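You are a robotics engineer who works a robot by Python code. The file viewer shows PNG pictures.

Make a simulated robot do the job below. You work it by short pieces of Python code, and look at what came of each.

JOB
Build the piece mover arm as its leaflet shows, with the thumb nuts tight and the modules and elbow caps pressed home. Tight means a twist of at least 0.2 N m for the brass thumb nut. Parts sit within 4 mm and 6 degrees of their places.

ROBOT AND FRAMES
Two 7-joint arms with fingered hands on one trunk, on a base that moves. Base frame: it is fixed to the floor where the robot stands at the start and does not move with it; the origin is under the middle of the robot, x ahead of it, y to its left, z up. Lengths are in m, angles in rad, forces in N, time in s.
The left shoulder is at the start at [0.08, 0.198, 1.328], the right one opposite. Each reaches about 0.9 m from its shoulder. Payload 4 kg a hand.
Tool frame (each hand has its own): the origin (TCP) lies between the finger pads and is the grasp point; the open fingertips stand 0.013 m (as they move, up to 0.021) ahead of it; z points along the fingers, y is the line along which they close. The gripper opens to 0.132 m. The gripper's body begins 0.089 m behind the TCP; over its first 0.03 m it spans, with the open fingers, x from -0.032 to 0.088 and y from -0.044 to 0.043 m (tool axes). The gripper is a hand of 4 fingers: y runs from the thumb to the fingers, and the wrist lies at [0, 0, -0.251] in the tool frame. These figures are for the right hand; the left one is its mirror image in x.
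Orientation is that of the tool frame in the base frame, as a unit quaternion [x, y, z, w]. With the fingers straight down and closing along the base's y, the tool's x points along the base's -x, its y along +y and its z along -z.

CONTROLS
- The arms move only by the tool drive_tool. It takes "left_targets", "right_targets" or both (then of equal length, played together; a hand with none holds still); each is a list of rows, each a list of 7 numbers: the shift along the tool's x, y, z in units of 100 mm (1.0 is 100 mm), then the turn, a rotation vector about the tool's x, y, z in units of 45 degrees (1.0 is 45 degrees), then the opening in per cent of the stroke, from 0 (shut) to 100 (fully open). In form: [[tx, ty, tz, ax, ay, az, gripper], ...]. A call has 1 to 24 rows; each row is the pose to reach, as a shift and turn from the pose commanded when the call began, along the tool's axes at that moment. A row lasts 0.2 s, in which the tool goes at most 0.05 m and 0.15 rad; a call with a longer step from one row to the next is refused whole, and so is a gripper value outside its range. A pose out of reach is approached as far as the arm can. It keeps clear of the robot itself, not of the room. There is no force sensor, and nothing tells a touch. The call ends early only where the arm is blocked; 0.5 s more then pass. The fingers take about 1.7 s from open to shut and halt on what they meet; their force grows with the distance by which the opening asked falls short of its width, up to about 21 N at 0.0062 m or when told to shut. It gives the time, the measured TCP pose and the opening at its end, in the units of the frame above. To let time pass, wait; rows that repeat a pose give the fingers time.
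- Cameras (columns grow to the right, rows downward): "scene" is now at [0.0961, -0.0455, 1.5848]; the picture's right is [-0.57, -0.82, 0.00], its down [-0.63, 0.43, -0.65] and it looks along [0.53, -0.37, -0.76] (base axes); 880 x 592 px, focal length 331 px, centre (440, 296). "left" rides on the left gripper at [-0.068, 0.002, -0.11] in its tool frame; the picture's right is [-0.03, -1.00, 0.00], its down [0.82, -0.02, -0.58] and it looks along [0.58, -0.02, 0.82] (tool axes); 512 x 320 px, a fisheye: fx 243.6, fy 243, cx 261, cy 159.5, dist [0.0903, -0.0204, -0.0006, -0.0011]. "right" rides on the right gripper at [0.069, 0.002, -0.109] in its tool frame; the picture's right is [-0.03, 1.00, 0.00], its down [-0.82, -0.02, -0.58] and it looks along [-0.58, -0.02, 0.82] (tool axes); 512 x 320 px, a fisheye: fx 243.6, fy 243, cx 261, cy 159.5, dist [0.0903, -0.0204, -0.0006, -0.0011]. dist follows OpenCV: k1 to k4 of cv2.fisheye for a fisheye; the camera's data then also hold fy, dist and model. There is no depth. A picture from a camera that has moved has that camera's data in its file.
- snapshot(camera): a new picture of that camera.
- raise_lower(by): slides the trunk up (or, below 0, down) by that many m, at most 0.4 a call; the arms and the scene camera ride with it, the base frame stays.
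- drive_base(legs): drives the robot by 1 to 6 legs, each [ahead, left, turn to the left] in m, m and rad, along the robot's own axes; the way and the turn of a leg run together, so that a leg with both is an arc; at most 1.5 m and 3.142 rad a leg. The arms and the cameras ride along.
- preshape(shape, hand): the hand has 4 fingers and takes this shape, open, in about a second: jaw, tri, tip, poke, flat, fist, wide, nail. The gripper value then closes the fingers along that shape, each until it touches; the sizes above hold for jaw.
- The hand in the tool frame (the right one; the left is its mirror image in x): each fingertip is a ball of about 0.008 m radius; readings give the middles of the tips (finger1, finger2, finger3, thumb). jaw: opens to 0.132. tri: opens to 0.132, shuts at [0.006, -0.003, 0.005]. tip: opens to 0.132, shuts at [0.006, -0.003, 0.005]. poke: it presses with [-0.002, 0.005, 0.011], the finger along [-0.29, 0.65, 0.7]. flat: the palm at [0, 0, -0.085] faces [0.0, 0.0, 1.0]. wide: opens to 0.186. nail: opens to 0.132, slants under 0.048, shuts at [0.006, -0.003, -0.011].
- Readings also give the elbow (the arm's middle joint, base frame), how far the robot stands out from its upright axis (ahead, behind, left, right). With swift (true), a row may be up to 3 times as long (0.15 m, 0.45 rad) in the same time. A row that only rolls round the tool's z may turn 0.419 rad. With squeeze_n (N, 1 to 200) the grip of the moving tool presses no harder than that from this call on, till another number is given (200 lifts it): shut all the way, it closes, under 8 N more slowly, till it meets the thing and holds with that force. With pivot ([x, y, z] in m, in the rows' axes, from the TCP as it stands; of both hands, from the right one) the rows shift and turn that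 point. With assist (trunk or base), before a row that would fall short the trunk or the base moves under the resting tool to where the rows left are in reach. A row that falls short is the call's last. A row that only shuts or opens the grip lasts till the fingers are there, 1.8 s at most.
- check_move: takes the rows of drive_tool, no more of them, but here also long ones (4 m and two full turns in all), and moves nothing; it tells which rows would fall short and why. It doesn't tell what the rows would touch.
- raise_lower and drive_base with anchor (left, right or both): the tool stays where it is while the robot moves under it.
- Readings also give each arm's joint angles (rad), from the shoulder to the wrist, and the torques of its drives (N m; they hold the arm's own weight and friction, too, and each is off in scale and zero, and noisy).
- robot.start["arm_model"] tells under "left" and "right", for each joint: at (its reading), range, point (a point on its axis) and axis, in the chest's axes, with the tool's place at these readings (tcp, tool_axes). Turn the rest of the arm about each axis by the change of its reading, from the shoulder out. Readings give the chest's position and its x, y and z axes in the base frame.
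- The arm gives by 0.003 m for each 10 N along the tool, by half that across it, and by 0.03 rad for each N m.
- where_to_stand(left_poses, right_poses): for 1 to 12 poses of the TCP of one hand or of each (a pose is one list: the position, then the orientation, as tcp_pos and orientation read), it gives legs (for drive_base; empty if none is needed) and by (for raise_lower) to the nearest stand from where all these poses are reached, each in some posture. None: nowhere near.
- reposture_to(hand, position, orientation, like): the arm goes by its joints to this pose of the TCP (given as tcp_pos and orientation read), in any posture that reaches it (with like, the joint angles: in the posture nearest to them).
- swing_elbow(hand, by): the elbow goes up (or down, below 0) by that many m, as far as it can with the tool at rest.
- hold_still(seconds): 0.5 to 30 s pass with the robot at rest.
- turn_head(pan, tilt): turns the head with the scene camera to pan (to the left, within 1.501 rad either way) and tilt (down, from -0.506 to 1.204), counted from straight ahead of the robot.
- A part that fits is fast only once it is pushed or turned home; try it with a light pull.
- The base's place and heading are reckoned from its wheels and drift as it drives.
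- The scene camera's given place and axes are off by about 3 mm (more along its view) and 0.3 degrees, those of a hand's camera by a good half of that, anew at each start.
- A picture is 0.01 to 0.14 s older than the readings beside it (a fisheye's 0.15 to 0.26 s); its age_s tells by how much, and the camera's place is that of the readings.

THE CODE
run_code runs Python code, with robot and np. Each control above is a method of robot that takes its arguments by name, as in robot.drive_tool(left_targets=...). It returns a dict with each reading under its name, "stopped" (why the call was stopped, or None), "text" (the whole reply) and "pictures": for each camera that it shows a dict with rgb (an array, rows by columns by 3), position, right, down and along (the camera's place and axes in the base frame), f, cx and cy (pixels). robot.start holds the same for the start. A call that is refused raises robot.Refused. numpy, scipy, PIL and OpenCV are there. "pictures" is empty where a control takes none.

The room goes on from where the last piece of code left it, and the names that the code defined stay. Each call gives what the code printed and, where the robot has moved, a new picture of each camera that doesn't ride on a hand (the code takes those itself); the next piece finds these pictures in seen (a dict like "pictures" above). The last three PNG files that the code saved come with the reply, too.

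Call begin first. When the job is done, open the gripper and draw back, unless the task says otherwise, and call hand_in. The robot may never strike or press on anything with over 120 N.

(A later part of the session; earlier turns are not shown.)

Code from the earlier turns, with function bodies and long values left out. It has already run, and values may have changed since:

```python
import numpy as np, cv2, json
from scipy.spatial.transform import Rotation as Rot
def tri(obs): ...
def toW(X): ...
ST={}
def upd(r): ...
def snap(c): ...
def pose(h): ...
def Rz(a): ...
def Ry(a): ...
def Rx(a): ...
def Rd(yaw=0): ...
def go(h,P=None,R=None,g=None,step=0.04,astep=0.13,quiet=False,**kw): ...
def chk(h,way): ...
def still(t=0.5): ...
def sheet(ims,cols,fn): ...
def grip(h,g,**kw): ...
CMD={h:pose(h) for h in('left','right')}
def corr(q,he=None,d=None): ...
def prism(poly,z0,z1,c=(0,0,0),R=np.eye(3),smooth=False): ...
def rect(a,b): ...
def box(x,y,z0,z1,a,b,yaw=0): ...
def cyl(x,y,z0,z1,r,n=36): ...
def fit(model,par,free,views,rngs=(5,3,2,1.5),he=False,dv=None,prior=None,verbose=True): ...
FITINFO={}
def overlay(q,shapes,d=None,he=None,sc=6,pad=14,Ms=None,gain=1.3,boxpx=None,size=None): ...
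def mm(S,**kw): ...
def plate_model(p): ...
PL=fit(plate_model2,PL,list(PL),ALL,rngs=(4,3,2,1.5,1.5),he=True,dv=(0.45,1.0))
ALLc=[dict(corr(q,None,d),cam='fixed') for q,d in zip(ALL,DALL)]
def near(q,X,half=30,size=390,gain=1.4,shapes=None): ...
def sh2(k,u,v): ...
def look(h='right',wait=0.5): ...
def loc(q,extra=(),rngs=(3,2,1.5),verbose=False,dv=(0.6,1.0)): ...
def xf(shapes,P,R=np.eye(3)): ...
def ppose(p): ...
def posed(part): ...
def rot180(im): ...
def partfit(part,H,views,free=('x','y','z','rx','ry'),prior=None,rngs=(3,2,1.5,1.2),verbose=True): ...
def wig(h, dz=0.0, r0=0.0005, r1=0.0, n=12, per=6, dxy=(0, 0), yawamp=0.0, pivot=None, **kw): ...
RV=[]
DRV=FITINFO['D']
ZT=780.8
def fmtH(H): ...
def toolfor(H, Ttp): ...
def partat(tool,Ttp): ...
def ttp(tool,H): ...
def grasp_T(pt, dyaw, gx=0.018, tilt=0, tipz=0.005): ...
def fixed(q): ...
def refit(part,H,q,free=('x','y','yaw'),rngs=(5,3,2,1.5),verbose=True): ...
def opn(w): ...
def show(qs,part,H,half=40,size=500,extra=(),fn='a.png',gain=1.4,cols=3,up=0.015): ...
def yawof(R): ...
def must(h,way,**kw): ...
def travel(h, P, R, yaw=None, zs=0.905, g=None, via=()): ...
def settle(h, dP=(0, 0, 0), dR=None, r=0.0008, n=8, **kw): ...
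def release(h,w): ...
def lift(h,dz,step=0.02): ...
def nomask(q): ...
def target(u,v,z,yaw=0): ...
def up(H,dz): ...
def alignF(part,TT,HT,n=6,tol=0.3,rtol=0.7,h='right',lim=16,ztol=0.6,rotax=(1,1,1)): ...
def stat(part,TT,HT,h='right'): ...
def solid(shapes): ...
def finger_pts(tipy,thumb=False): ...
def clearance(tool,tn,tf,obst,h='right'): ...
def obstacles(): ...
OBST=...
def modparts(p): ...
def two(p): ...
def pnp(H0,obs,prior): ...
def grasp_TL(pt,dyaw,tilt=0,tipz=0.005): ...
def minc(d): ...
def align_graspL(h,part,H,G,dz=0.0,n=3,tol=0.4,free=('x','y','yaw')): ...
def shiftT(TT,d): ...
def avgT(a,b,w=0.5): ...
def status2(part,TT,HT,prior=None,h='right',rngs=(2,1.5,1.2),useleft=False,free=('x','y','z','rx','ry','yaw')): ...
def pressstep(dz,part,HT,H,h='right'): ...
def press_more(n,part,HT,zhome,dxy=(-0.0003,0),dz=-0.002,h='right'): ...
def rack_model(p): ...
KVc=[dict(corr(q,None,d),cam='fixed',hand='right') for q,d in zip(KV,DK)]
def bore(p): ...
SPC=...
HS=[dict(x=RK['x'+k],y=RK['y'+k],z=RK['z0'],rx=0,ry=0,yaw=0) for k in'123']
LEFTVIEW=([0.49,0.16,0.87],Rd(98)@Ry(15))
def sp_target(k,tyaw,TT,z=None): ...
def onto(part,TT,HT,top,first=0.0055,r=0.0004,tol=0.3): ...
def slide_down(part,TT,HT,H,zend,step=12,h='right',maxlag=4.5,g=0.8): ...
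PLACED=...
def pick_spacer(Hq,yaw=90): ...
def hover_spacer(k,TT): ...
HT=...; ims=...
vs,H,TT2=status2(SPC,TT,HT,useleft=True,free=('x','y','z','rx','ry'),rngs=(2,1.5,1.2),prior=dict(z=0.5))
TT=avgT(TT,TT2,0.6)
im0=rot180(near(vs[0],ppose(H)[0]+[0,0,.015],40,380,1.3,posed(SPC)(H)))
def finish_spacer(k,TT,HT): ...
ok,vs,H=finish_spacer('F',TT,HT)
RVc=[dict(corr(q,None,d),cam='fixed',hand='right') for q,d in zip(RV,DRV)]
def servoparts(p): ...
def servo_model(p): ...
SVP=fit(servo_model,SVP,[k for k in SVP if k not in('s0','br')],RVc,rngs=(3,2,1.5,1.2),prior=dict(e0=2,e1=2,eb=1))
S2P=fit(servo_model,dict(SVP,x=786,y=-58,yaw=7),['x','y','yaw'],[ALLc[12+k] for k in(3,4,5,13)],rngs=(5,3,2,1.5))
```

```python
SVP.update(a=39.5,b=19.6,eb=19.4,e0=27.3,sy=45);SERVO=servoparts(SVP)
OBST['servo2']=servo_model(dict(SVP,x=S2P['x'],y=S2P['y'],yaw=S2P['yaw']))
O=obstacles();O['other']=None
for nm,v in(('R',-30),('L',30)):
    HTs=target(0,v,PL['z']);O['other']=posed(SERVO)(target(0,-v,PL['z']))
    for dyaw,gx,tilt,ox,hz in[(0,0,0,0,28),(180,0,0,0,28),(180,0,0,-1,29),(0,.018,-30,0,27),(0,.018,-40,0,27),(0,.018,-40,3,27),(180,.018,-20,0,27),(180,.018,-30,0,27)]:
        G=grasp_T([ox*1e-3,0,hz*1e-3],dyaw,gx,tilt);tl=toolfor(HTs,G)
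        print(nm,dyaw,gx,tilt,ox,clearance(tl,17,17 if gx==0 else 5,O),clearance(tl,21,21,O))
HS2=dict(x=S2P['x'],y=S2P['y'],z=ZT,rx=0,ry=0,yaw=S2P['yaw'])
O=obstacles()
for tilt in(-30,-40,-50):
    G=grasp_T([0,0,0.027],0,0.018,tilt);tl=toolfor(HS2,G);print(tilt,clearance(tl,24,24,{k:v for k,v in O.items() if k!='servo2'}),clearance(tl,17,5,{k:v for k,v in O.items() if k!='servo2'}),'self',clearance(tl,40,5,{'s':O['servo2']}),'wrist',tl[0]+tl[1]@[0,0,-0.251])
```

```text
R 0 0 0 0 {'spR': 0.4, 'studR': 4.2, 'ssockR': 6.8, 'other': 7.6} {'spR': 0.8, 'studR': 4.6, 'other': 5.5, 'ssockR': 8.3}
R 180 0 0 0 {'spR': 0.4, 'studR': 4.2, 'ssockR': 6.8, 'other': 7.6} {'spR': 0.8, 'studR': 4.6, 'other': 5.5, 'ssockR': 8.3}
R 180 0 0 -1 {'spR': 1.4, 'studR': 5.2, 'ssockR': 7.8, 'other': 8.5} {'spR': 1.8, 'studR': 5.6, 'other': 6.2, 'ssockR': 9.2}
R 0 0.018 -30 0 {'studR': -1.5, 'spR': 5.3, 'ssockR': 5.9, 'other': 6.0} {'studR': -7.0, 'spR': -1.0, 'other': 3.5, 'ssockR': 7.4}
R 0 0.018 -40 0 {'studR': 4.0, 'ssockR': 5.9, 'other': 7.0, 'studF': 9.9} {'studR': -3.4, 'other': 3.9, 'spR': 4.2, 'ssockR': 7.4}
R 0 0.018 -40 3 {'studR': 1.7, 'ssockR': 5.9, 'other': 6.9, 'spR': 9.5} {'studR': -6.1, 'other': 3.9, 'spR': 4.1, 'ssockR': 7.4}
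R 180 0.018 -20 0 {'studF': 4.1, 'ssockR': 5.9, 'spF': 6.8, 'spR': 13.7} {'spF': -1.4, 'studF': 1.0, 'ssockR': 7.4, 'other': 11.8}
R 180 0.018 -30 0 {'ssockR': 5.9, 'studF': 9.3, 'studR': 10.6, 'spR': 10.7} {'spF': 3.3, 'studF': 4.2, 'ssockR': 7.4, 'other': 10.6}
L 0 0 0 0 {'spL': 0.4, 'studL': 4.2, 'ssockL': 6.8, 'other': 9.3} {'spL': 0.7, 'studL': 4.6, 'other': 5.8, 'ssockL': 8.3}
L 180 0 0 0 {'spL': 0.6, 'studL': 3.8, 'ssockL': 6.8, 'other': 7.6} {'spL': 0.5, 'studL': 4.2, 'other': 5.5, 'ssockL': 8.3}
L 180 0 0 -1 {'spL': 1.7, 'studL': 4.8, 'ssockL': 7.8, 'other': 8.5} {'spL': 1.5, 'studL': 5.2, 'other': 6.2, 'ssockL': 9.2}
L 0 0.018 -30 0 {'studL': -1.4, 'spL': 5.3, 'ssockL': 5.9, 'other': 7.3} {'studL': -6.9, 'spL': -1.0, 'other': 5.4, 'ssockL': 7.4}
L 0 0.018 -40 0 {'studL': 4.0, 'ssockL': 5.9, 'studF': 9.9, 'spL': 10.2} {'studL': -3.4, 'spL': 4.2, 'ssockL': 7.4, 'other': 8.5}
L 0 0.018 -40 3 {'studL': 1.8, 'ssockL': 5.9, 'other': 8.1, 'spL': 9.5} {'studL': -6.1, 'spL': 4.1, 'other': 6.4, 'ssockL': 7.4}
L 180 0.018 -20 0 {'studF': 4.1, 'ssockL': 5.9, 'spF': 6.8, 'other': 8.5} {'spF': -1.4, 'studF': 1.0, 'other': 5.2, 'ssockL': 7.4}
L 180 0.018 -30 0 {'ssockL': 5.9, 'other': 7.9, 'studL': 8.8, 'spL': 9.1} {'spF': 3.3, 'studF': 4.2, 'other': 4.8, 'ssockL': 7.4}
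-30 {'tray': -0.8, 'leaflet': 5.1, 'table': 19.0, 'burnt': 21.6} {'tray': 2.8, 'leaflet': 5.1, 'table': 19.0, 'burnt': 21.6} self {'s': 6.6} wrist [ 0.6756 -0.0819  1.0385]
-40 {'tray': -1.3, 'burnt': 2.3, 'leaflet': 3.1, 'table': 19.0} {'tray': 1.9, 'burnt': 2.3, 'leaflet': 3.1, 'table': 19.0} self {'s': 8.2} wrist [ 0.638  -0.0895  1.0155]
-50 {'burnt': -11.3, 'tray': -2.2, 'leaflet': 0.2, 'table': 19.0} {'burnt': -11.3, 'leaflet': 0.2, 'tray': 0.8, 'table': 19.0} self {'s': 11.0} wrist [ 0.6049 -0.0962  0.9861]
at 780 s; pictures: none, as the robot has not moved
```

```python
print('leaflet BL',tri([sh2(3,167,458),sh2(4,653,335),sh2(13,864,1469),(KVc[2],1220-1024,216),(KVc[3],124,374-320)]))
print('stand back',tri([sh2(3,202,567),sh2(4,703,480),sh2(13,858,1302)]))
ps=fixed(dict(snap('scene'))) if False else snap('scene')
HS1=dict(x=SVP['x'],y=SVP['y'],z=ZT,rx=0,ry=0,yaw=SVP['yaw'])
OBST['armP']=[mm(box(499,-488,ZT,790,92,22,97)),mm(cyl(504,-524,ZT,808,3.5))]
OBST['deck']=[mm(box(322,-428,ZT,797,125,100))]
G=grasp_T([-0.0007,0,0.0285],0,0.0,0);P,R=toolfor(HS1,G);print(P,yawof(R),clearance((P,R),25,25,obstacles()))
grip('right',opn(34),squeeze_n=200);travel('right',P+[0,0,0.06],R,zs=0.90)
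q=fixed(look());HS1=refit(SERVO,HS1,q,rngs=(4,2,1.5))
P,R=toolfor(HS1,G);go('right',P,R,step=0.012,quiet=True)
def align_grasp(h,part,H,G,dz=0.0,n=3,tol=0.5,free=('x','y','yaw'),usez=True,mask=True):
    for i in range(n+1):
        q=fixed(look(h));H=refit(part,H,q if mask else nomask(q),free=free,rngs=(2.5,1.5,1.2),verbose=False);nn=len(FITINFO['rs'][0])
        Pt,Rt=toolfor(H,G);Pt=Pt+[0,0,dz];P,R=q['tool'];e=Pt-P;er=np.degrees(Rot.from_matrix(Rt@R.T).as_rotvec())
        print('  align',np.round([H['x'],H['y'],H['yaw']],2),'n',nn,'e',np.round(e*1000,2),'rot',np.round(er,2))
        if np.linalg.norm(e)>0.008 or nn<8: raise RuntimeError('align: too far off')
        if (np.abs(e[:2]).max()*1000<tol and abs(e[2])<0.001 and abs(er[2])<1.2) or i==n: break
        settle(h,e*[0.7,0.7,0.6*usez],Rz(er[2]*0.8) if abs(er[2])>0.8 else None)
    return q,H
q,HS1=align_grasp('right',SERVO,HS1,G,mask=False)
show([q],SERVO,HS1,half=75,gain=1.9,size=600,up=0.02)
```

```text
leaflet BL (array([ 0.6242, -0.1289,  0.7837]), array([0.0018, 0.0021, 0.001 , 0.0013, 0.0027]))
stand back (array([ 0.8139, -0.1263,  0.7842]), array([0.0008, 0.0019, 0.0014]))
[ 0.4482 -0.4643  0.8143] 86.74002281231822 {'armP': 13.2, 'table': 20.5, 'deck': 25.5, 'rack': 79.2}
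n [188] mad 0.41 x=448.18(0.08) y=-463.66(0.11) yaw=86.80(0.33)
  align [ 448.67 -464.39   87.04] n 160 e [-0.8 -1.8 -0.5] rot [0.23 0.17 0.3 ]
  align [ 447.58 -464.55   86.9 ] n 121 e [ 0.35 -1.59 -1.78] rot [0.16 0.14 0.18]
  align [ 448.28 -464.73   87.38] n 132 e [ 0.35 -0.53 -1.27] rot [0.17 0.1  0.6 ]
  align [ 448.3  -463.84   87.  ] n 189 e [0.42 1.56 0.4 ] rot [0.22 0.13 0.22]
at 796 s; pictures: scene, a.png
```

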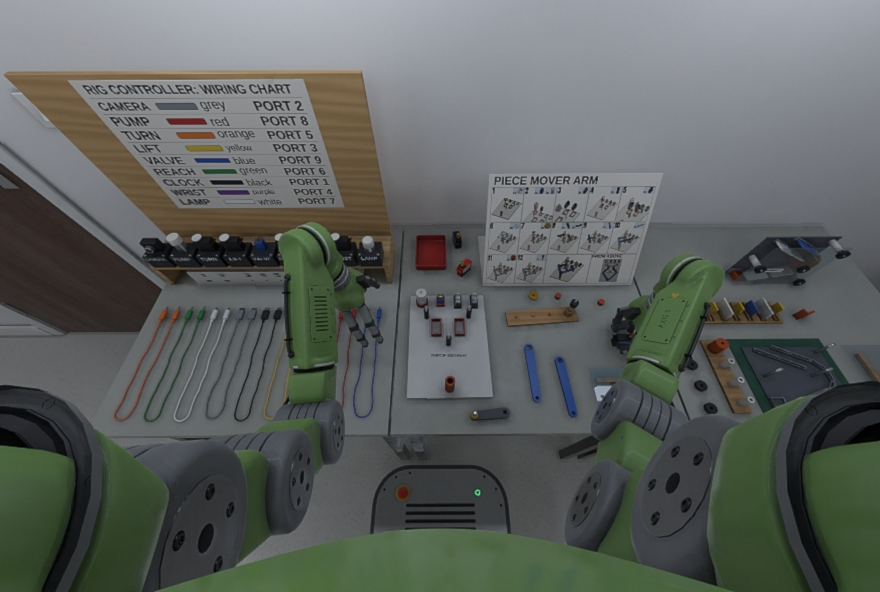

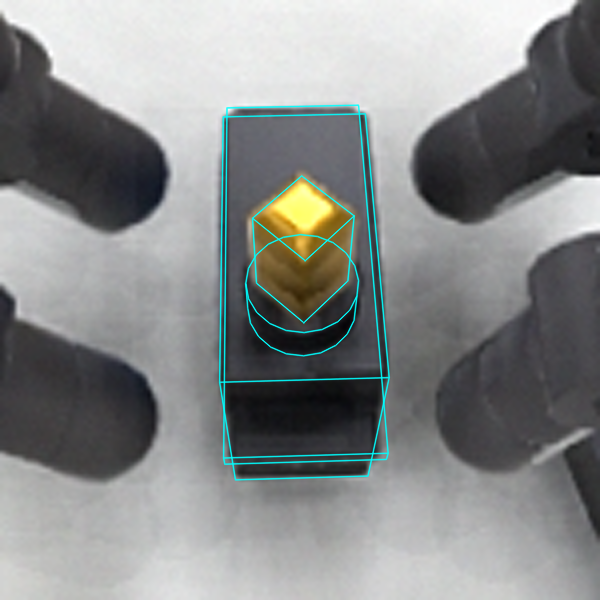

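```python
OBST['leaflet']=[mm(prism([(625,-126),(814,-126),(814,-560),(625,-560)][::-1],ZT,ZT+5)),mm(prism(rect(320,432),-6,0,(624+160*0.47,-126-216,783+160*0.883),Ry(-62)))]
settle('right',[0.0002,0.0012,0])
q,HS1=align_grasp('right',SERVO,HS1,G,mask=False,n=2,tol=0.7)
grip('right',0,squeeze_n=7);grip('right',0,squeeze_n=12);still(0.5);print(ST['right_grip_width'],np.array(ST['right_fingertips'])*1000)
q1=fixed(look());H1=partfit(SERVO,HS1,[nomask(q1)],free=('x','y','yaw'),rngs=(3,2,1.5));TT=ttp(q1['tool'],H1);print(TT[0],G[0])
lift('right',0.01,0.004);lift('right',0.06,0.015)
q2=fixed(look());H2=partat(q2['tool'],TT);print(q2['tips'])
sheet([near(qq,ppose(HH)[0]+[0,0,.025],60,500,2.0,posed(SERVO)(HH)) for qq,HH in((q1,H1),(q2,H2))],2,'a.png')
```

```text
align [ 448.02 -463.44   86.86] n 175 e [-0.26  0.71 -0.73] rot [0.2  0.14 0.13]
  align [ 448.38 -464.08   86.9 ] n 178 e [ 0.38 -0.68  0.56] rot [0.19 0.13 0.12]
0.0146 [[ 18.1  16.2   4.8]
 [-18.   15.3   4.1]
 [-18.2 -15.8   3.4]
 [ 18.9 -13.4   5.6]]
n [120] mad 0.56 x=447.81(0.10) y=-463.90(0.10) yaw=85.34(0.49)
[-0.0002  0.001   0.0326] [-0.0007  0.      0.0335]
[[ 18.1  16.2   4.8]
 [-18.   15.3   4.1]
 [-18.2 -15.8   3.4]
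 [ 18.9 -13.4   5.6]]
at 806 s; pictures: scene, a.png
```

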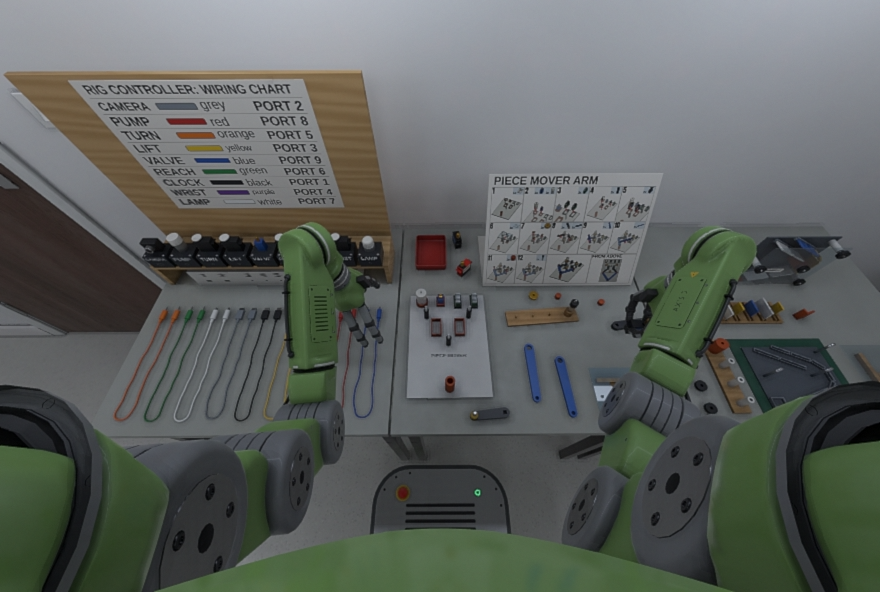

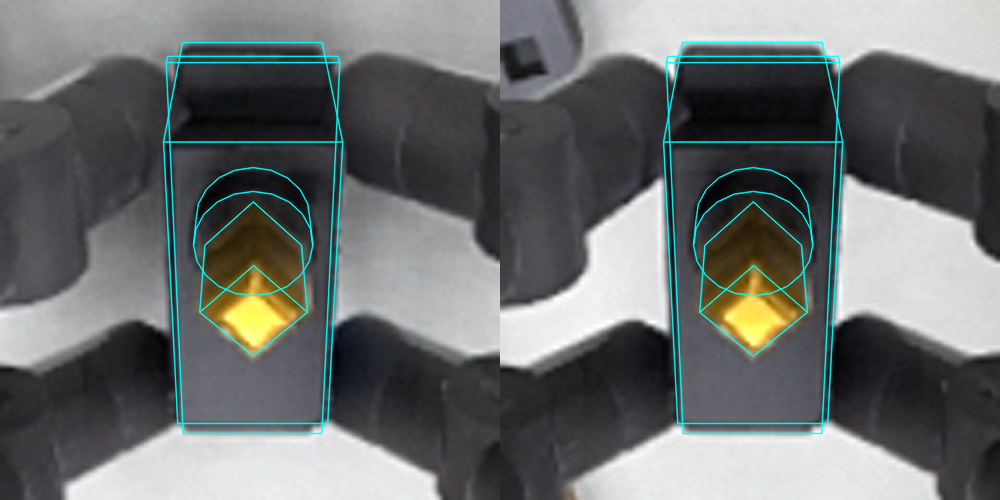

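```python
HT=target(0,-30,PL['z'])
P,R=toolfor(up(HT,PL['sh']+12),TT);print(P,yawof(R))
travel('right',P+[0,0,0.05],R,zs=0.905)
q,H=alignF(SERVO,TT,up(HT,PL['sh']+62),n=1,lim=8)
go('right',CMD['right'][0]+[0,0,-0.05],step=0.012,quiet=True)
SERVOf=[dict(SERVO[0]),dict(SERVO[1],mode='t'),dict(SERVO[2])]
vs,H,TT2=status2(SERVOf,TT,HT,useleft=True,rngs=(2.5,1.5,1.2),prior=dict(z=0.6,rx=1.5,ry=1.5))
sheet([rot180(near(v,ppose(H)[0]+[0,0,.015],hf,700,2.0,posed(SERVO)(H)+plate_model(PL)[5:6])) for v,hf in zip(vs,(70,45))],2,'a.png')
```

```text
[ 0.4892 -0.0574  0.8477] 1.7995972933619089
  e [-0.25 -1.06 -2.33] rot [0.12 0.1  0.08] n 124 mad 0.08
  e [-0.72  0.86  0.63] rot [0.12 0.15 0.08] n 128 mad 0.09
x=0.43 y=-1.29 z=24.60 rx=-0.09 ry=-0.52 yaw=-0.62 inhand [-0.47  0.84 32.2 ] lag [ 0.27 -0.34  0.76] tq [11.59, 10.99, 6.41] [89, 49]
at 816 s; pictures: scene, a.png
```

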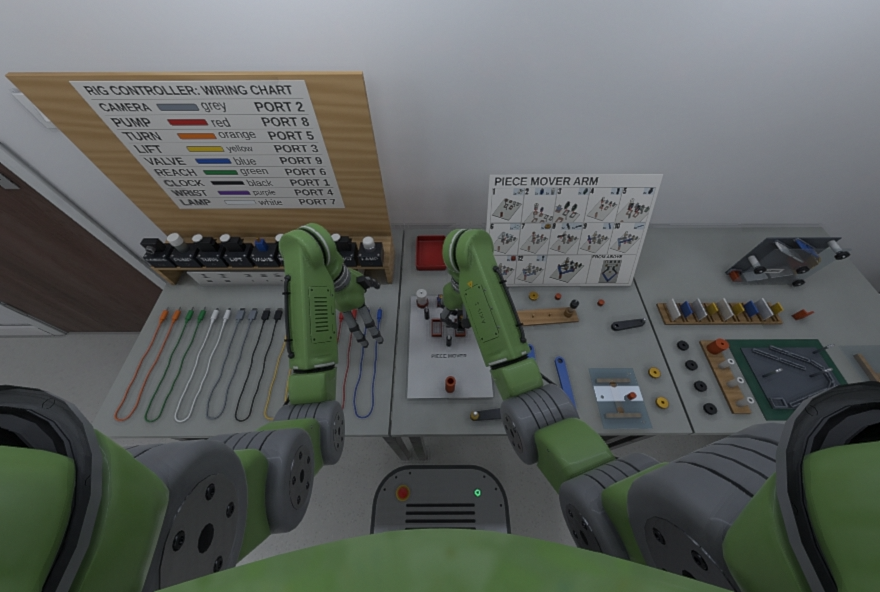

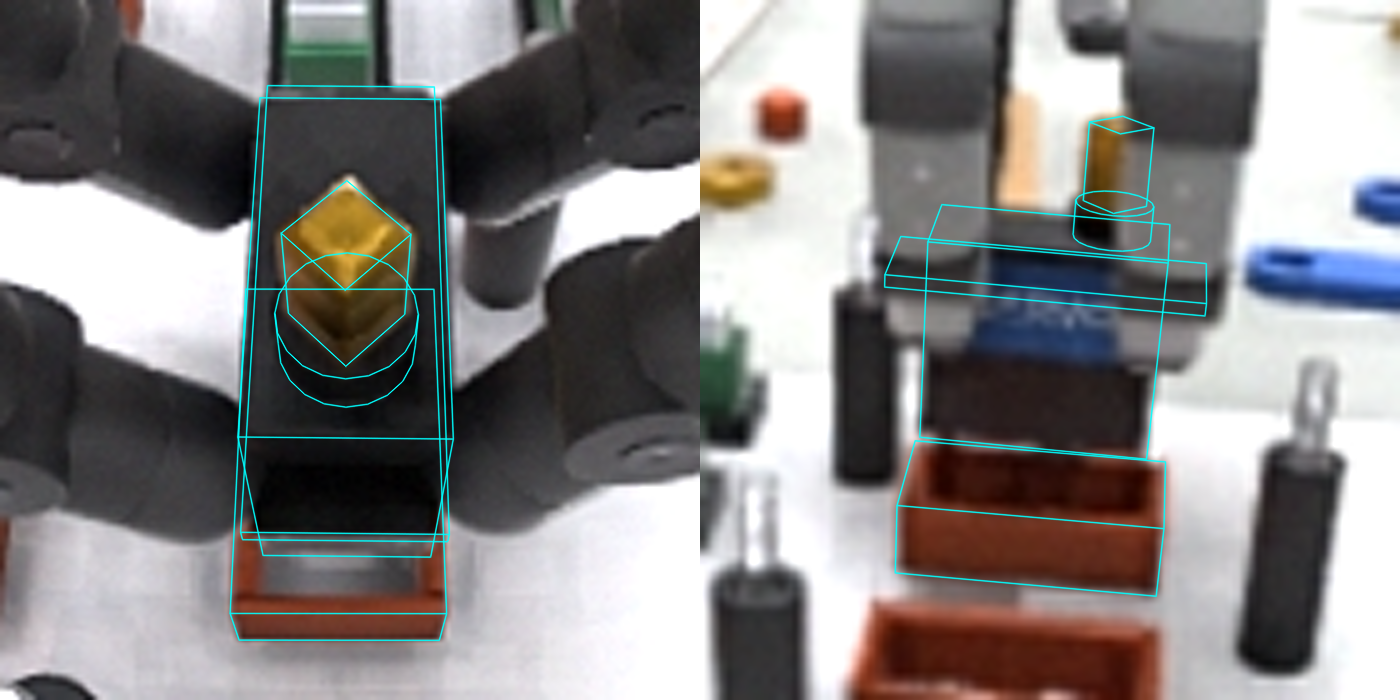

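```python
TT=avgT(TT,TT2,0.7)
def into(part,TT,HT,top,first=0.0055,r=0.0004,tol=0.3,bias=(-0.2,0),yawamp=0.0,pivot=None):
    HB=dict(HT,x=HT['x']+bias[0],y=HT['y']+bias[1])
    q,H=alignF(part,TT,up(HB,top+6),n=1,lim=25,rtol=0.5)
    q,H=alignF(part,TT,up(HB,top+2),tol=tol,n=4,ztol=1.0,rtol=0.5)
    print('free tq',ST['right_joint torques'][1:4],'lag',np.round((q['tool'][0]-CMD['right'][0])*1000,2))
    wig('right',-first,r,r,n=18,yawamp=yawamp,pivot=pivot);return stat(part,TT,HT)
q,H=into(SERVO,TT,HT,PL['sh'],first=0.006,yawamp=0.6)
ql=loc(look('left',0),posed(SERVO)(H))
sheet([rot180(near(v,ppose(H)[0]+[0,0,.015],hf,500,2.0,posed(SERVO)(H))) for v,hf in zip((q,ql),(70,40))],2,'a.png')
```

```text
e [-0.56  1.3  -4.83] rot [0.08 0.42 0.42] n 128 mad 0.16
  e [-0.3  -0.53 -1.38] rot [ 0.16 -0.2   0.06] n 129 mad 0.26
  e [-0.29 -0.5  -5.41] rot [ 0.16 -0.2   0.05] n 137 mad 0.23
  e [-0.09  0.17  0.25] rot [ 0.13 -0.23  0.04] n 134 mad 0.18
free tq [11.71, 10.64, 6.53] lag [ 0.54 -0.09  1.39]
rel x=-0.63 y=-0.05 z=9.12 rx=-0.23 ry=-0.01 yaw=0.25 tool-cmd [-0.11  0.09  1.14] tq [11.1, 10.43, 5.92] w 0.016
at 827 s; pictures: scene, a.png
```

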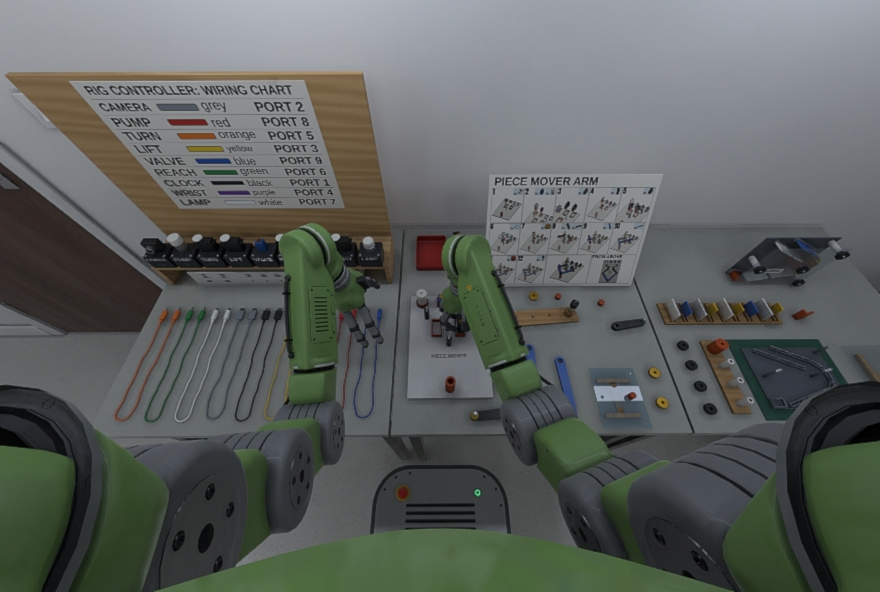

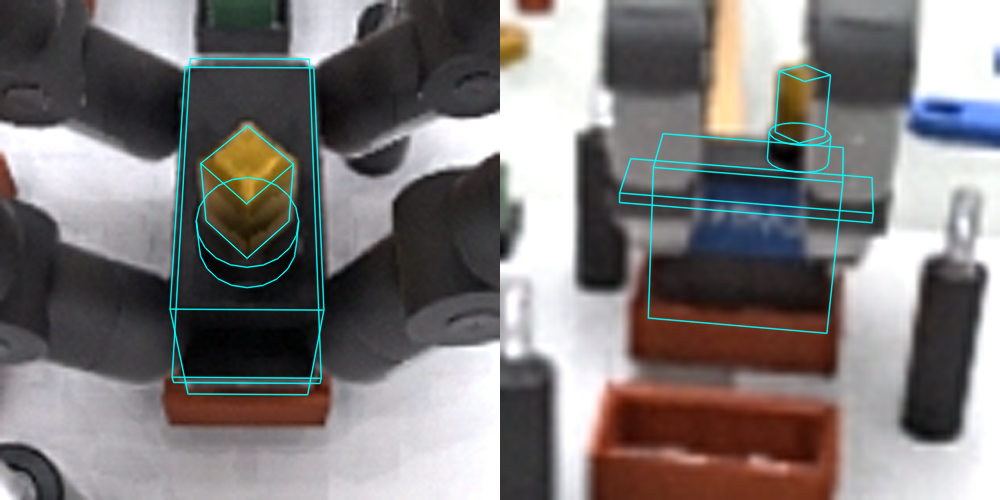

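```python
q,H,ok=slide_down(SERVO,TT,HT,H,-1.0,step=6,g=0.5)
release('right',27);lift('right',0.055,0.012)
q=loc(look(),posed(SERVO)(HT));ql=loc(look('left',0),posed(SERVO)(HT))
SERVOt=[dict(SERVO[0],mode='t'),dict(SERVO[1],mode='t'),dict(SERVO[2])]
H=partfit(SERVOt,HT,[nomask(q),ql],free=('x','y','z','yaw'),prior=dict(z=3),rngs=(2,1.5,1.2));print(fmtH(HT))
PLACED+=solid(posed(SERVO)(HT));OBST['servoR']=posed(SERVO)(HT);HSR=HT
show([q,ql],SERVO,H,half=45,size=450,up=0.03,gain=1.8)
O=obstacles()
def hand_spheres(tn,tf,h='right'):
    S=[];sx=1 if h=='right' else -1
    for x,t,sg,th in[(18,tn,1,0),(-18,tf,1,0),(-18,tf,-1,0),(18,tn,-1,1)]:
        f=finger_pts(t,th);S.append(np.c_[np.full(len(f),x*sx),sg*f[:,0],f[:,1],f[:,2]])
    S.append(np.array([[x*sx,y,z,10] for y in(-14,0,14) for x in(45,62,79) for z in(-99,-120)]))
    S.append(np.array([[x*sx,y,z,10] for y in(-35,-12,12,35) for x in(-23,0,23) for z in(-99,-118,-137)]))
    S.append(np.array([[0,0,z,r_] for z,r_ in((-160,42),(-190,45),(-220,50),(-251,58))]))
    return np.concatenate(S)
for tilt in(-30,-35,-40):
  for roll in(0,-6,6):
    G=grasp_T([0,0,0.029],0,0.018,tilt);P,R=toolfor(HS2,G);pin=P+R@[0.018,0,0.005];R=Rx(roll)@R;tl=(pin-R@[0.018,0,0.005],R)
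    print(tilt,roll,clearance(tl,22,22,{k:v for k,v in O.items() if k!='servo2'}),'wrist',tl[0]+tl[1]@[0,0,-0.251])
```

```text
rel x=-0.39 y=-0.26 z=3.60 rx=-0.24 ry=0.03 yaw=0.26 tool-cmd [-0.15 -0.14  1.61] tq [11.49, 10.44, 6.66] w 0.016
rel x=0.32 y=0.26 z=-0.10 rx=-0.23 ry=0.08 yaw=0.15 tool-cmd [0.39 0.25 2.51] tq [12.59, 10.68, 6.42] w 0.0157
rel x=0.33 y=-0.10 z=-0.31 rx=-0.14 ry=0.03 yaw=0.23 tool-cmd [ 0.52 -0.04  3.2 ] tq [11.39, 9.67, 5.74] w 0.0157
n [96, 46] mad 0.30 x=489.39(0.17) y=-56.66(0.09) z=789.70(0.28) yaw=0.67(0.40)
x=489.32 y=-56.38 z=789.45 rx=0.00 ry=0.00 yaw=0.41
-30 0 {'tray': 1.9, 'leaflet': 9.3, 'table': 21.0, 'burnt': 23.5} wrist [ 0.6756 -0.0819  1.0405]
-30 -6 {'tray': -1.2, 'table': 18.7, 'leaflet': 20.8, 'burnt': 24.4} wrist [ 0.6756 -0.0576  1.0416]
-30 6 {'leaflet': -5.9, 'tray': 4.6, 'table': 18.7, 'burnt': 22.6} wrist [ 0.6756 -0.1059  1.0369]
-35 0 {'tray': 1.6, 'leaflet': 5.5, 'burnt': 14.0, 'table': 21.0} wrist [ 0.6563 -0.0858  1.0298]
-35 -6 {'tray': -1.4, 'burnt': 14.6, 'leaflet': 17.3, 'table': 18.7} wrist [ 0.6563 -0.0626  1.0314]
-35 6 {'leaflet': -6.0, 'tray': 4.4, 'burnt': 12.9, 'table': 18.7} wrist [ 0.6563 -0.1086  1.0259]
-40 0 {'tray': 1.3, 'leaflet': 3.3, 'burnt': 4.3, 'table': 21.0} wrist [ 0.638  -0.0895  1.0175]
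-40 -6 {'tray': -1.7, 'burnt': 5.0, 'leaflet': 14.6, 'table': 18.7} wrist [ 0.638  -0.0676  1.0195]
-40 6 {'leaflet': -7.1, 'burnt': 3.1, 'tray': 4.1, 'table': 18.7} wrist [ 0.638  -0.111   1.0132]
at 835 s; pictures: scene, a.png
```

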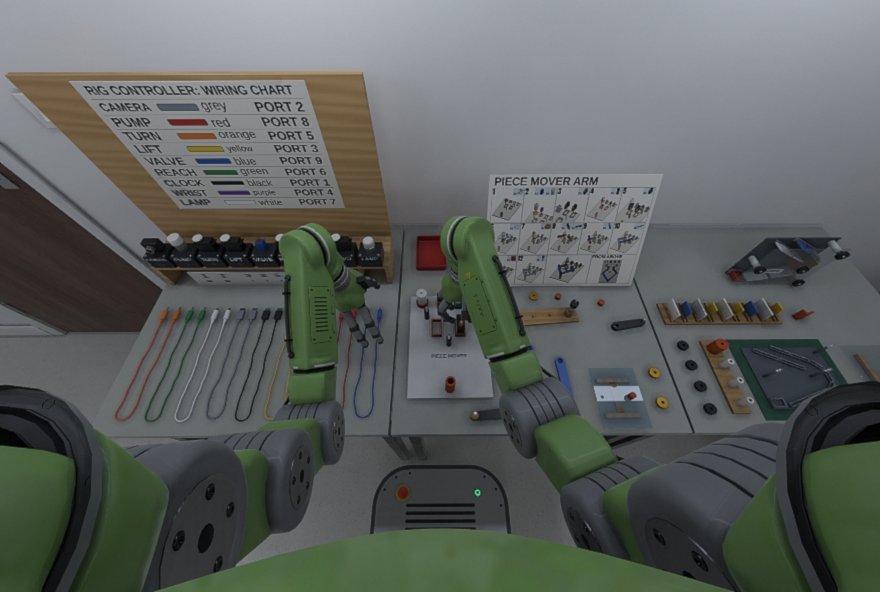

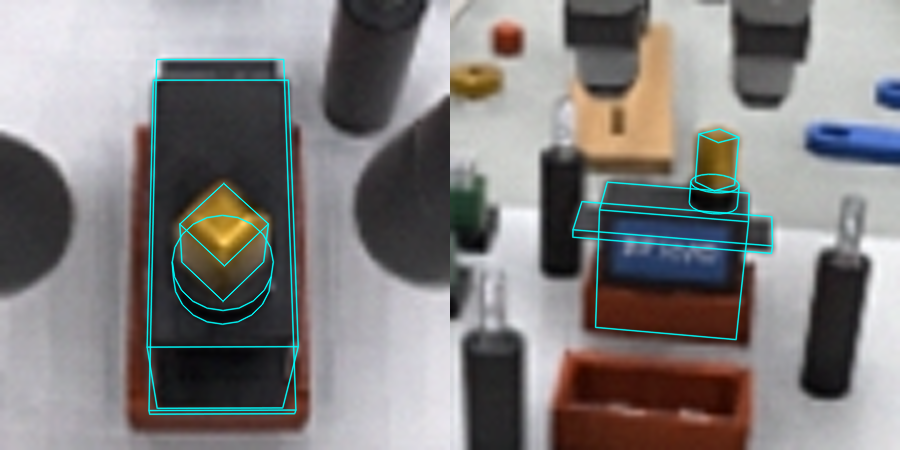

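```python
G=grasp_T([0,0,0.029],-2.5,0.018,-32);P,R=toolfor(HS2,G);pin=P+R@[0.018,0,0.005];R=Rx(-3)@R;P=pin-R@[0.018,0,0.005];G=ttp((P,R),HS2)
O=obstacles();O.pop('servo2')
for d in([-.2,.02,.13],[-.12,.02,.11],[-.06,.01,.1],[0,0,.09],[0,0,.04],[0,0,0]): print(d,clearance((P+d,R),22,22,O))
cz=ST['chest position'][2];print(cz)
must('left',[(np.array([0.42,0.30,0.90]),Rd(100),None),(np.array([0.42,0.30,cz-0.33]),Rd(100),None)])
grip('right',opn(30))
must('right',[(np.r_[CMD['right'][0][:2],0.93],None,None),(np.array([0.58,-0.04,1.04]),R,None)])
r=upd(robot.raise_lower(by=1.19-ST['chest position'][2]));print(r['stopped'],r['chest position'],r['left_elbow'],r['right_elbow'])
CMD={h:pose(h) for h in CMD};print(CMD['left'][0],CMD['right'][0])
print(chk('right',[(P+d,R,None) for d in([-.12,.02,.11],[0,0,.09],[0,0,.04],[0,0,0])]))
```

```text
[-0.2, 0.02, 0.13] {'valve': 100.4, 'pump': 102.1, 'leaflet': 102.4, 'studR': 110.8}
[-0.12, 0.02, 0.11] {'leaflet': 47.7, 'burnt': 76.9, 'tray': 105.2, 'pump': 113.4}
[-0.06, 0.01, 0.1] {'leaflet': 16.3, 'burnt': 83.4, 'tray': 92.7, 'table': 119.9}
[0, 0, 0.09] {'leaflet': 17.2, 'tray': 83.7, 'burnt': 109.2, 'table': 109.9}
[0, 0, 0.04] {'leaflet': 16.5, 'tray': 34.9, 'table': 59.9, 'burnt': 60.0}
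[0, 0, 0] {'tray': 0.0, 'leaflet': 16.0, 'table': 19.9, 'burnt': 20.2}
1.3147
None [0.2969, -0.1765, 1.1927] [0.5084, -0.0185, 0.999] [0.4739, -0.3799, 0.9361]
[0.4176 0.3018 0.8583] [ 0.5798 -0.0377  0.918 ]
every row is in reach
right fingertips at the last pose, as now bent (base frame): [[1.028, -0.464, 0.808], [1.058, -0.469, 0.826], [1.05, -0.514, 0.829], [1.019, -0.51, 0.81]]
at 843 s; pictures: scene
```

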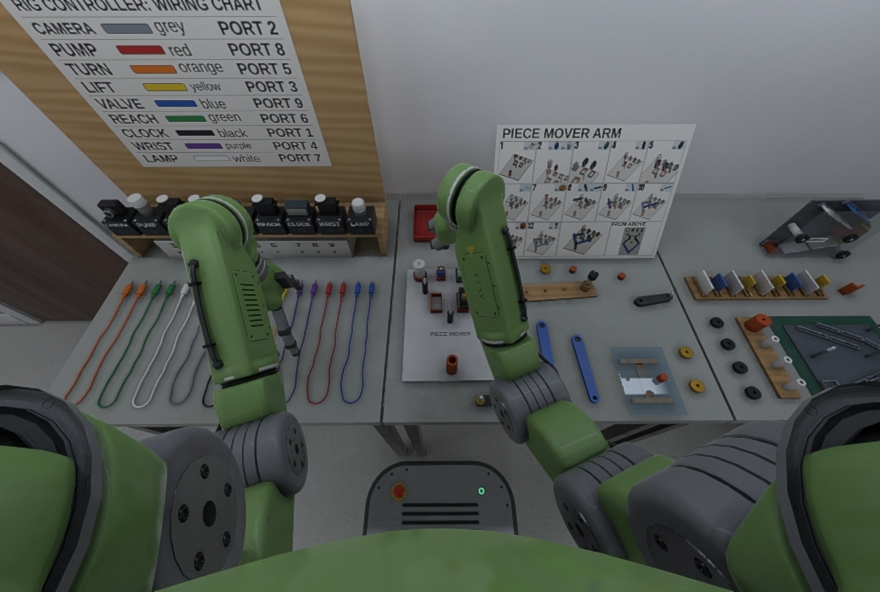

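```python
must('right',[(P+[-.12,.02,.11],R,None),(P+[0,0,.09],R,None)],step=0.025);print(toW(ST['right_elbow']))
qa=fixed(look());HS2=refit(SERVO,HS2,qa,rngs=(4,2,1.5))
must('right',[(P+[0,0,.04],R,None)],step=0.015);qb=fixed(look());HS2=refit(SERVO,HS2,[qa,qb],rngs=(2,1.5))
def tray(p): return [mm(box(p['x'],p['y'],ZT,p['h'],p['a'],p['b'],p['yaw']),feat='orange',thr=12,mode='tbs',draw='tbsf')]
TR=fit(tray,dict(x=743,y=22,h=805,a=114,b=90,yaw=0),['x','y','h','a','b','yaw'],[ALLc[12+k] for k in(3,4,5,13)]+[qa,qb],rngs=(6,4,2,1.5));OBST['tray']=tray(TR)
sheet([overlay(qq,posed(SERVO)(HS2)+tray(TR),boxpx=(130,40,400,260),sc=2.8,gain=1.6).rotate(180) for qq in(qa,qb)],2,'a.png')
```

```text
[ 0.3723 -0.1348  1.0602]
n [110] mad 0.30 x=784.07(0.18) y=-58.98(0.09) yaw=11.25(0.38)
n [113, 184] mad 0.30 x=784.56(0.09) y=-58.87(0.04) yaw=11.46(0.17)
n [110, 133, 66, 77, 40, 50] mad 0.32 x=742.56(0.15) y=19.65(0.11) h=805.70(0.24) a=115.32(0.28) b=88.95(0.22) yaw=0.42(0.10)
at 848 s; pictures: scene, a.png
```

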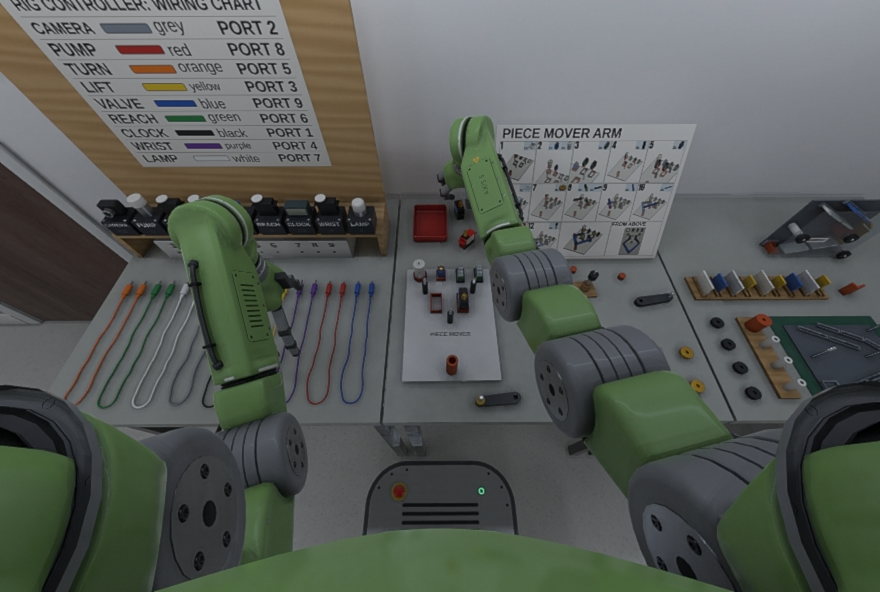

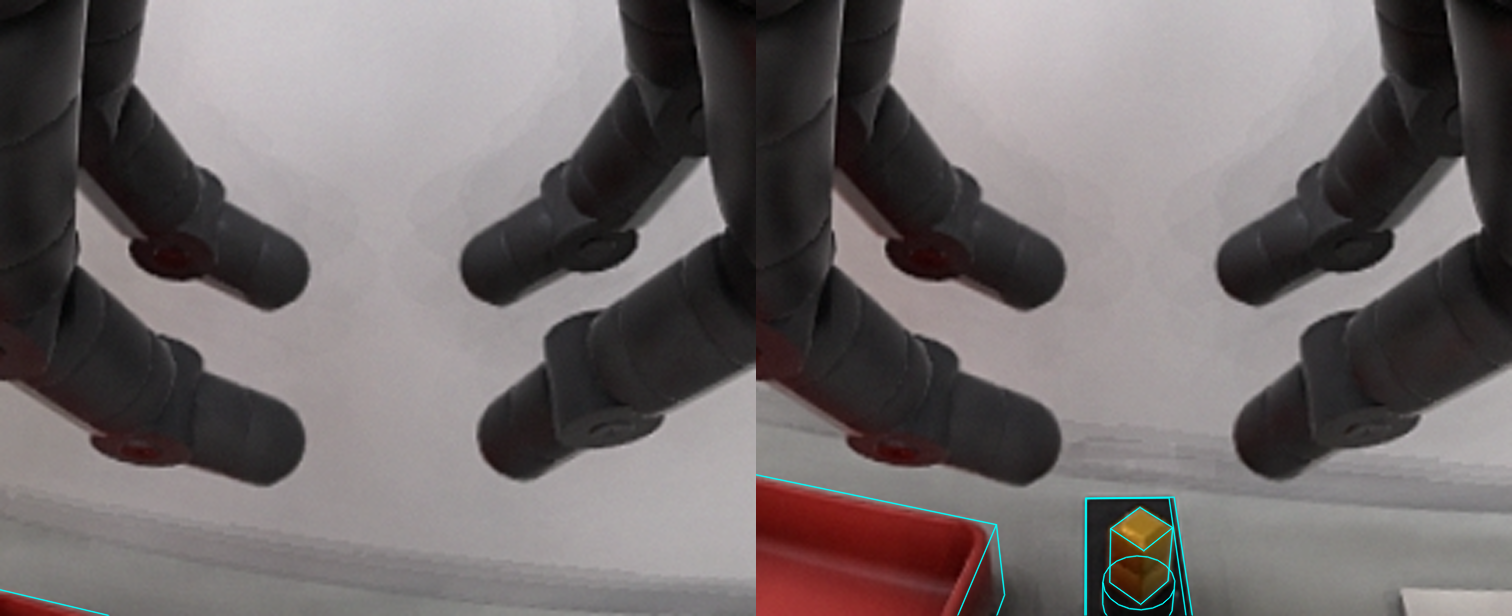

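```python
HS2['x']=785.2
P,R=toolfor(HS2,G);O=obstacles();O.pop('servo2');print(clearance((P,R),23,23,O))
go('right',P+[0,0,0.012],R,step=0.01,quiet=True)
q,HS2=align_grasp('right',SERVO,HS2,G,dz=0.012,mask=False,n=2,tol=0.6,free=('x','y'))
lift('right',-0.012,0.005)
q,HS2=align_grasp('right',SERVO,HS2,G,mask=False,n=1,tol=0.9,free=('x','y'))
grip('right',0,squeeze_n=7);grip('right',0,squeeze_n=16);still(0.5);print(ST['right_grip_width'],np.array(ST['right_fingertips'])*1000)
q1=fixed(look());H1=partfit(SERVO,HS2,[nomask(q1)],free=('x','y','yaw','rx'),rngs=(4,3,2,1.5));TT=ttp(q1['tool'],H1);print(TT[0],G[0])
lift('right',0.012,0.004);lift('right',0.075,0.015)
q2=fixed(look());H2=partat(q2['tool'],TT);print(q2['tips'])
sheet([rot180(near(qq,ppose(HH)[0]+[0,0,.025],65,500,2.0,posed(SERVO)(HH))) for qq,HH in((q,HS2),(q1,H1),(q2,H2))],3,'a.png')
```

```text
{'tray': 0.8, 'leaflet': 16.6, 'table': 19.8, 'burnt': 20.3}
  align [784.75 -58.82  11.46] n 176 e [0.67 1.48 0.76] rot [ 0.18 -0.48  0.03]
  align [785.99 -59.31  11.46] n 171 e [-0.28  0.17  0.14] rot [ 0.15 -0.46  0.03]
  align [785.44 -59.59  11.46] n 146 e [0.16 0.06 0.07] rot [ 0.17 -0.47  0.06]
0.0097 [[ 18.   14.9   4.8]
 [-18.1   6.2   4.1]
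 [-18.4  -4.5   4.8]
 [ 18.5 -15.1   4.7]]
n [90] mad 0.33 x=785.50(0.18) y=-59.41(0.24) yaw=10.16(0.27) rx=-0.75(0.39)
[0.0326 0.0018 0.0299] [0.0331 0.0015 0.0297]
[[ 18.   14.9   4.8]
 [-18.1   6.2   4.1]
 [-18.4  -4.5   4.8]
 [ 18.5 -15.1   4.7]]
at 860 s; pictures: scene, a.png
```

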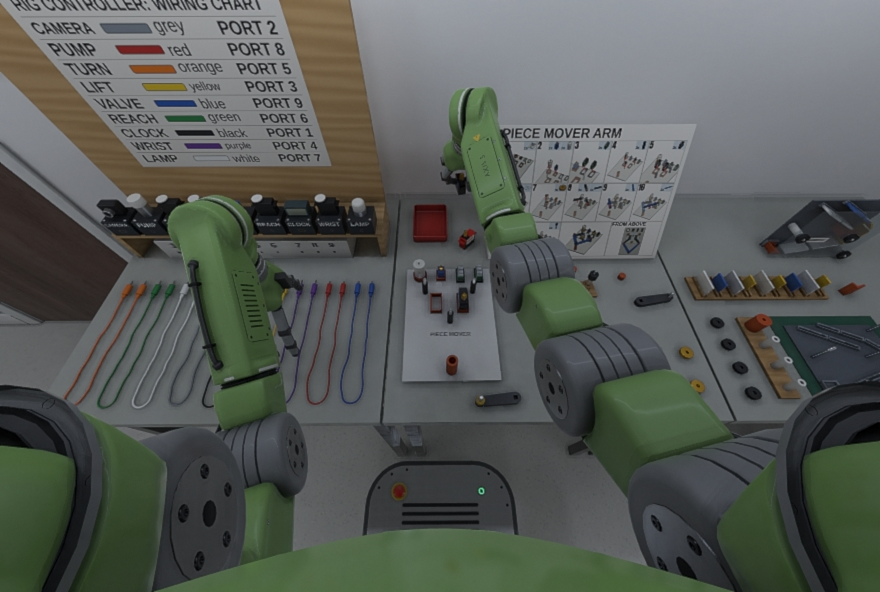

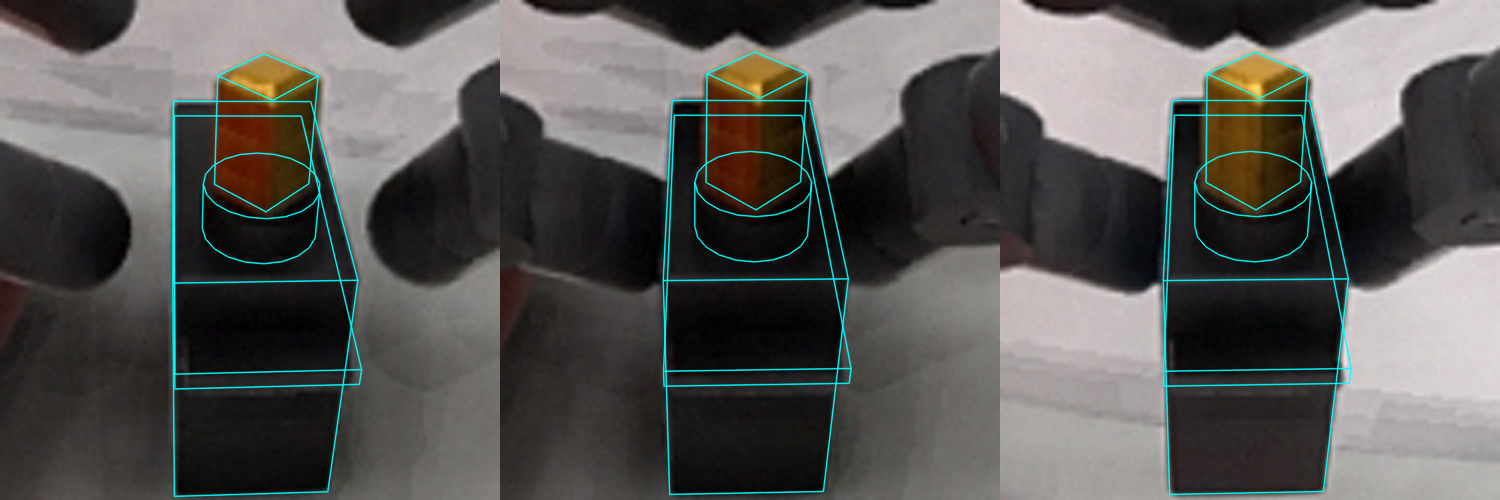

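```python
del OBST['servo2']
P,R=CMD['right']
must('right',[(P+[-.12,.02,.02],R,None),(np.array([0.58,-0.03,0.93]),R,None)],step=0.025)
r=upd(robot.raise_lower(by=1.315-ST['chest position'][2]));print(r['stopped'],r['chest position'])
CMD={h:pose(h) for h in CMD}
HT=dict(x=392,y=35,z=PL['z'],rx=0,ry=0,yaw=0.4)
P,R=toolfor(HT,TT);print(P,clearance((P,R),24,24,obstacles()))
must('right',[(np.array([0.50,0.02,0.95]),R,None),(P+[0,0,0.08],R,None)])
go('right',P+[0,0,0.02],R,step=0.015,quiet=True)
q,H=alignF(SERVO,TT,up(HT,20),n=1)
vs,H,TT=status2(SERVOf,TT,HT,prior=dict(z=0.5,x=0.5))
q,H=alignF(SERVO,TT,up(HT,4),n=1,lim=20)
lift('right',-0.0055,0.002);q,H=stat(SERVO,TT,HT)
release('right',32);must('right',[(CMD['right'][0]+[0,0,0.06],None,None)],step=0.015)
must('left',[(np.array([0.46,0.25,0.9]),None,None),(*LEFTVIEW,None)])
q=loc(look());ql=loc(look('left',0));HS2=refit(SERVO,HT,[q,ql],rngs=(4,2,1.5))
show([q,ql],SERVO,HS2,half=50,size=450,up=0.02,gain=1.6)
```

```text
None [0.298, -0.1775, 1.3108]
[0.4044 0.0348 0.832 ] {'post': 20.0, 'plate': 20.0, 'studF': 26.8, 'table': 28.6}
  e [-2.26  1.15  0.22] rot [ 0.21  0.13 -0.07] n 84 mad 0.11
  e [ 0.13 -0.72 -1.2 ] rot [ 0.14  0.07 -0.02] n 86 mad 0.10
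x=-0.46 y=0.55 z=21.28 rx=-0.59 ry=0.00 yaw=-0.26 inhand [32.82  1.6  29.67] lag [1.98 0.01 1.03] tq [6.66, 8.48, 6.87] [169]
  e [  0.46  -0.56 -17.3 ] rot [ 0.59 -0.01  0.25] n 87 mad 0.10
  e [-0.23  0.7  -0.91] rot [0.15 0.06 0.25] n 73 mad 0.22
rel x=0.05 y=-0.25 z=0.41 rx=-0.14 ry=-0.08 yaw=-0.21 tool-cmd [ 2.12 -0.38  2.11] tq [5.65, 7.63, 6.09] w 0.0097
n [168, 52] mad 0.47 x=391.95(0.12) y=34.46(0.07) yaw=-0.02(0.31)
at 883 s; pictures: scene, a.png
```

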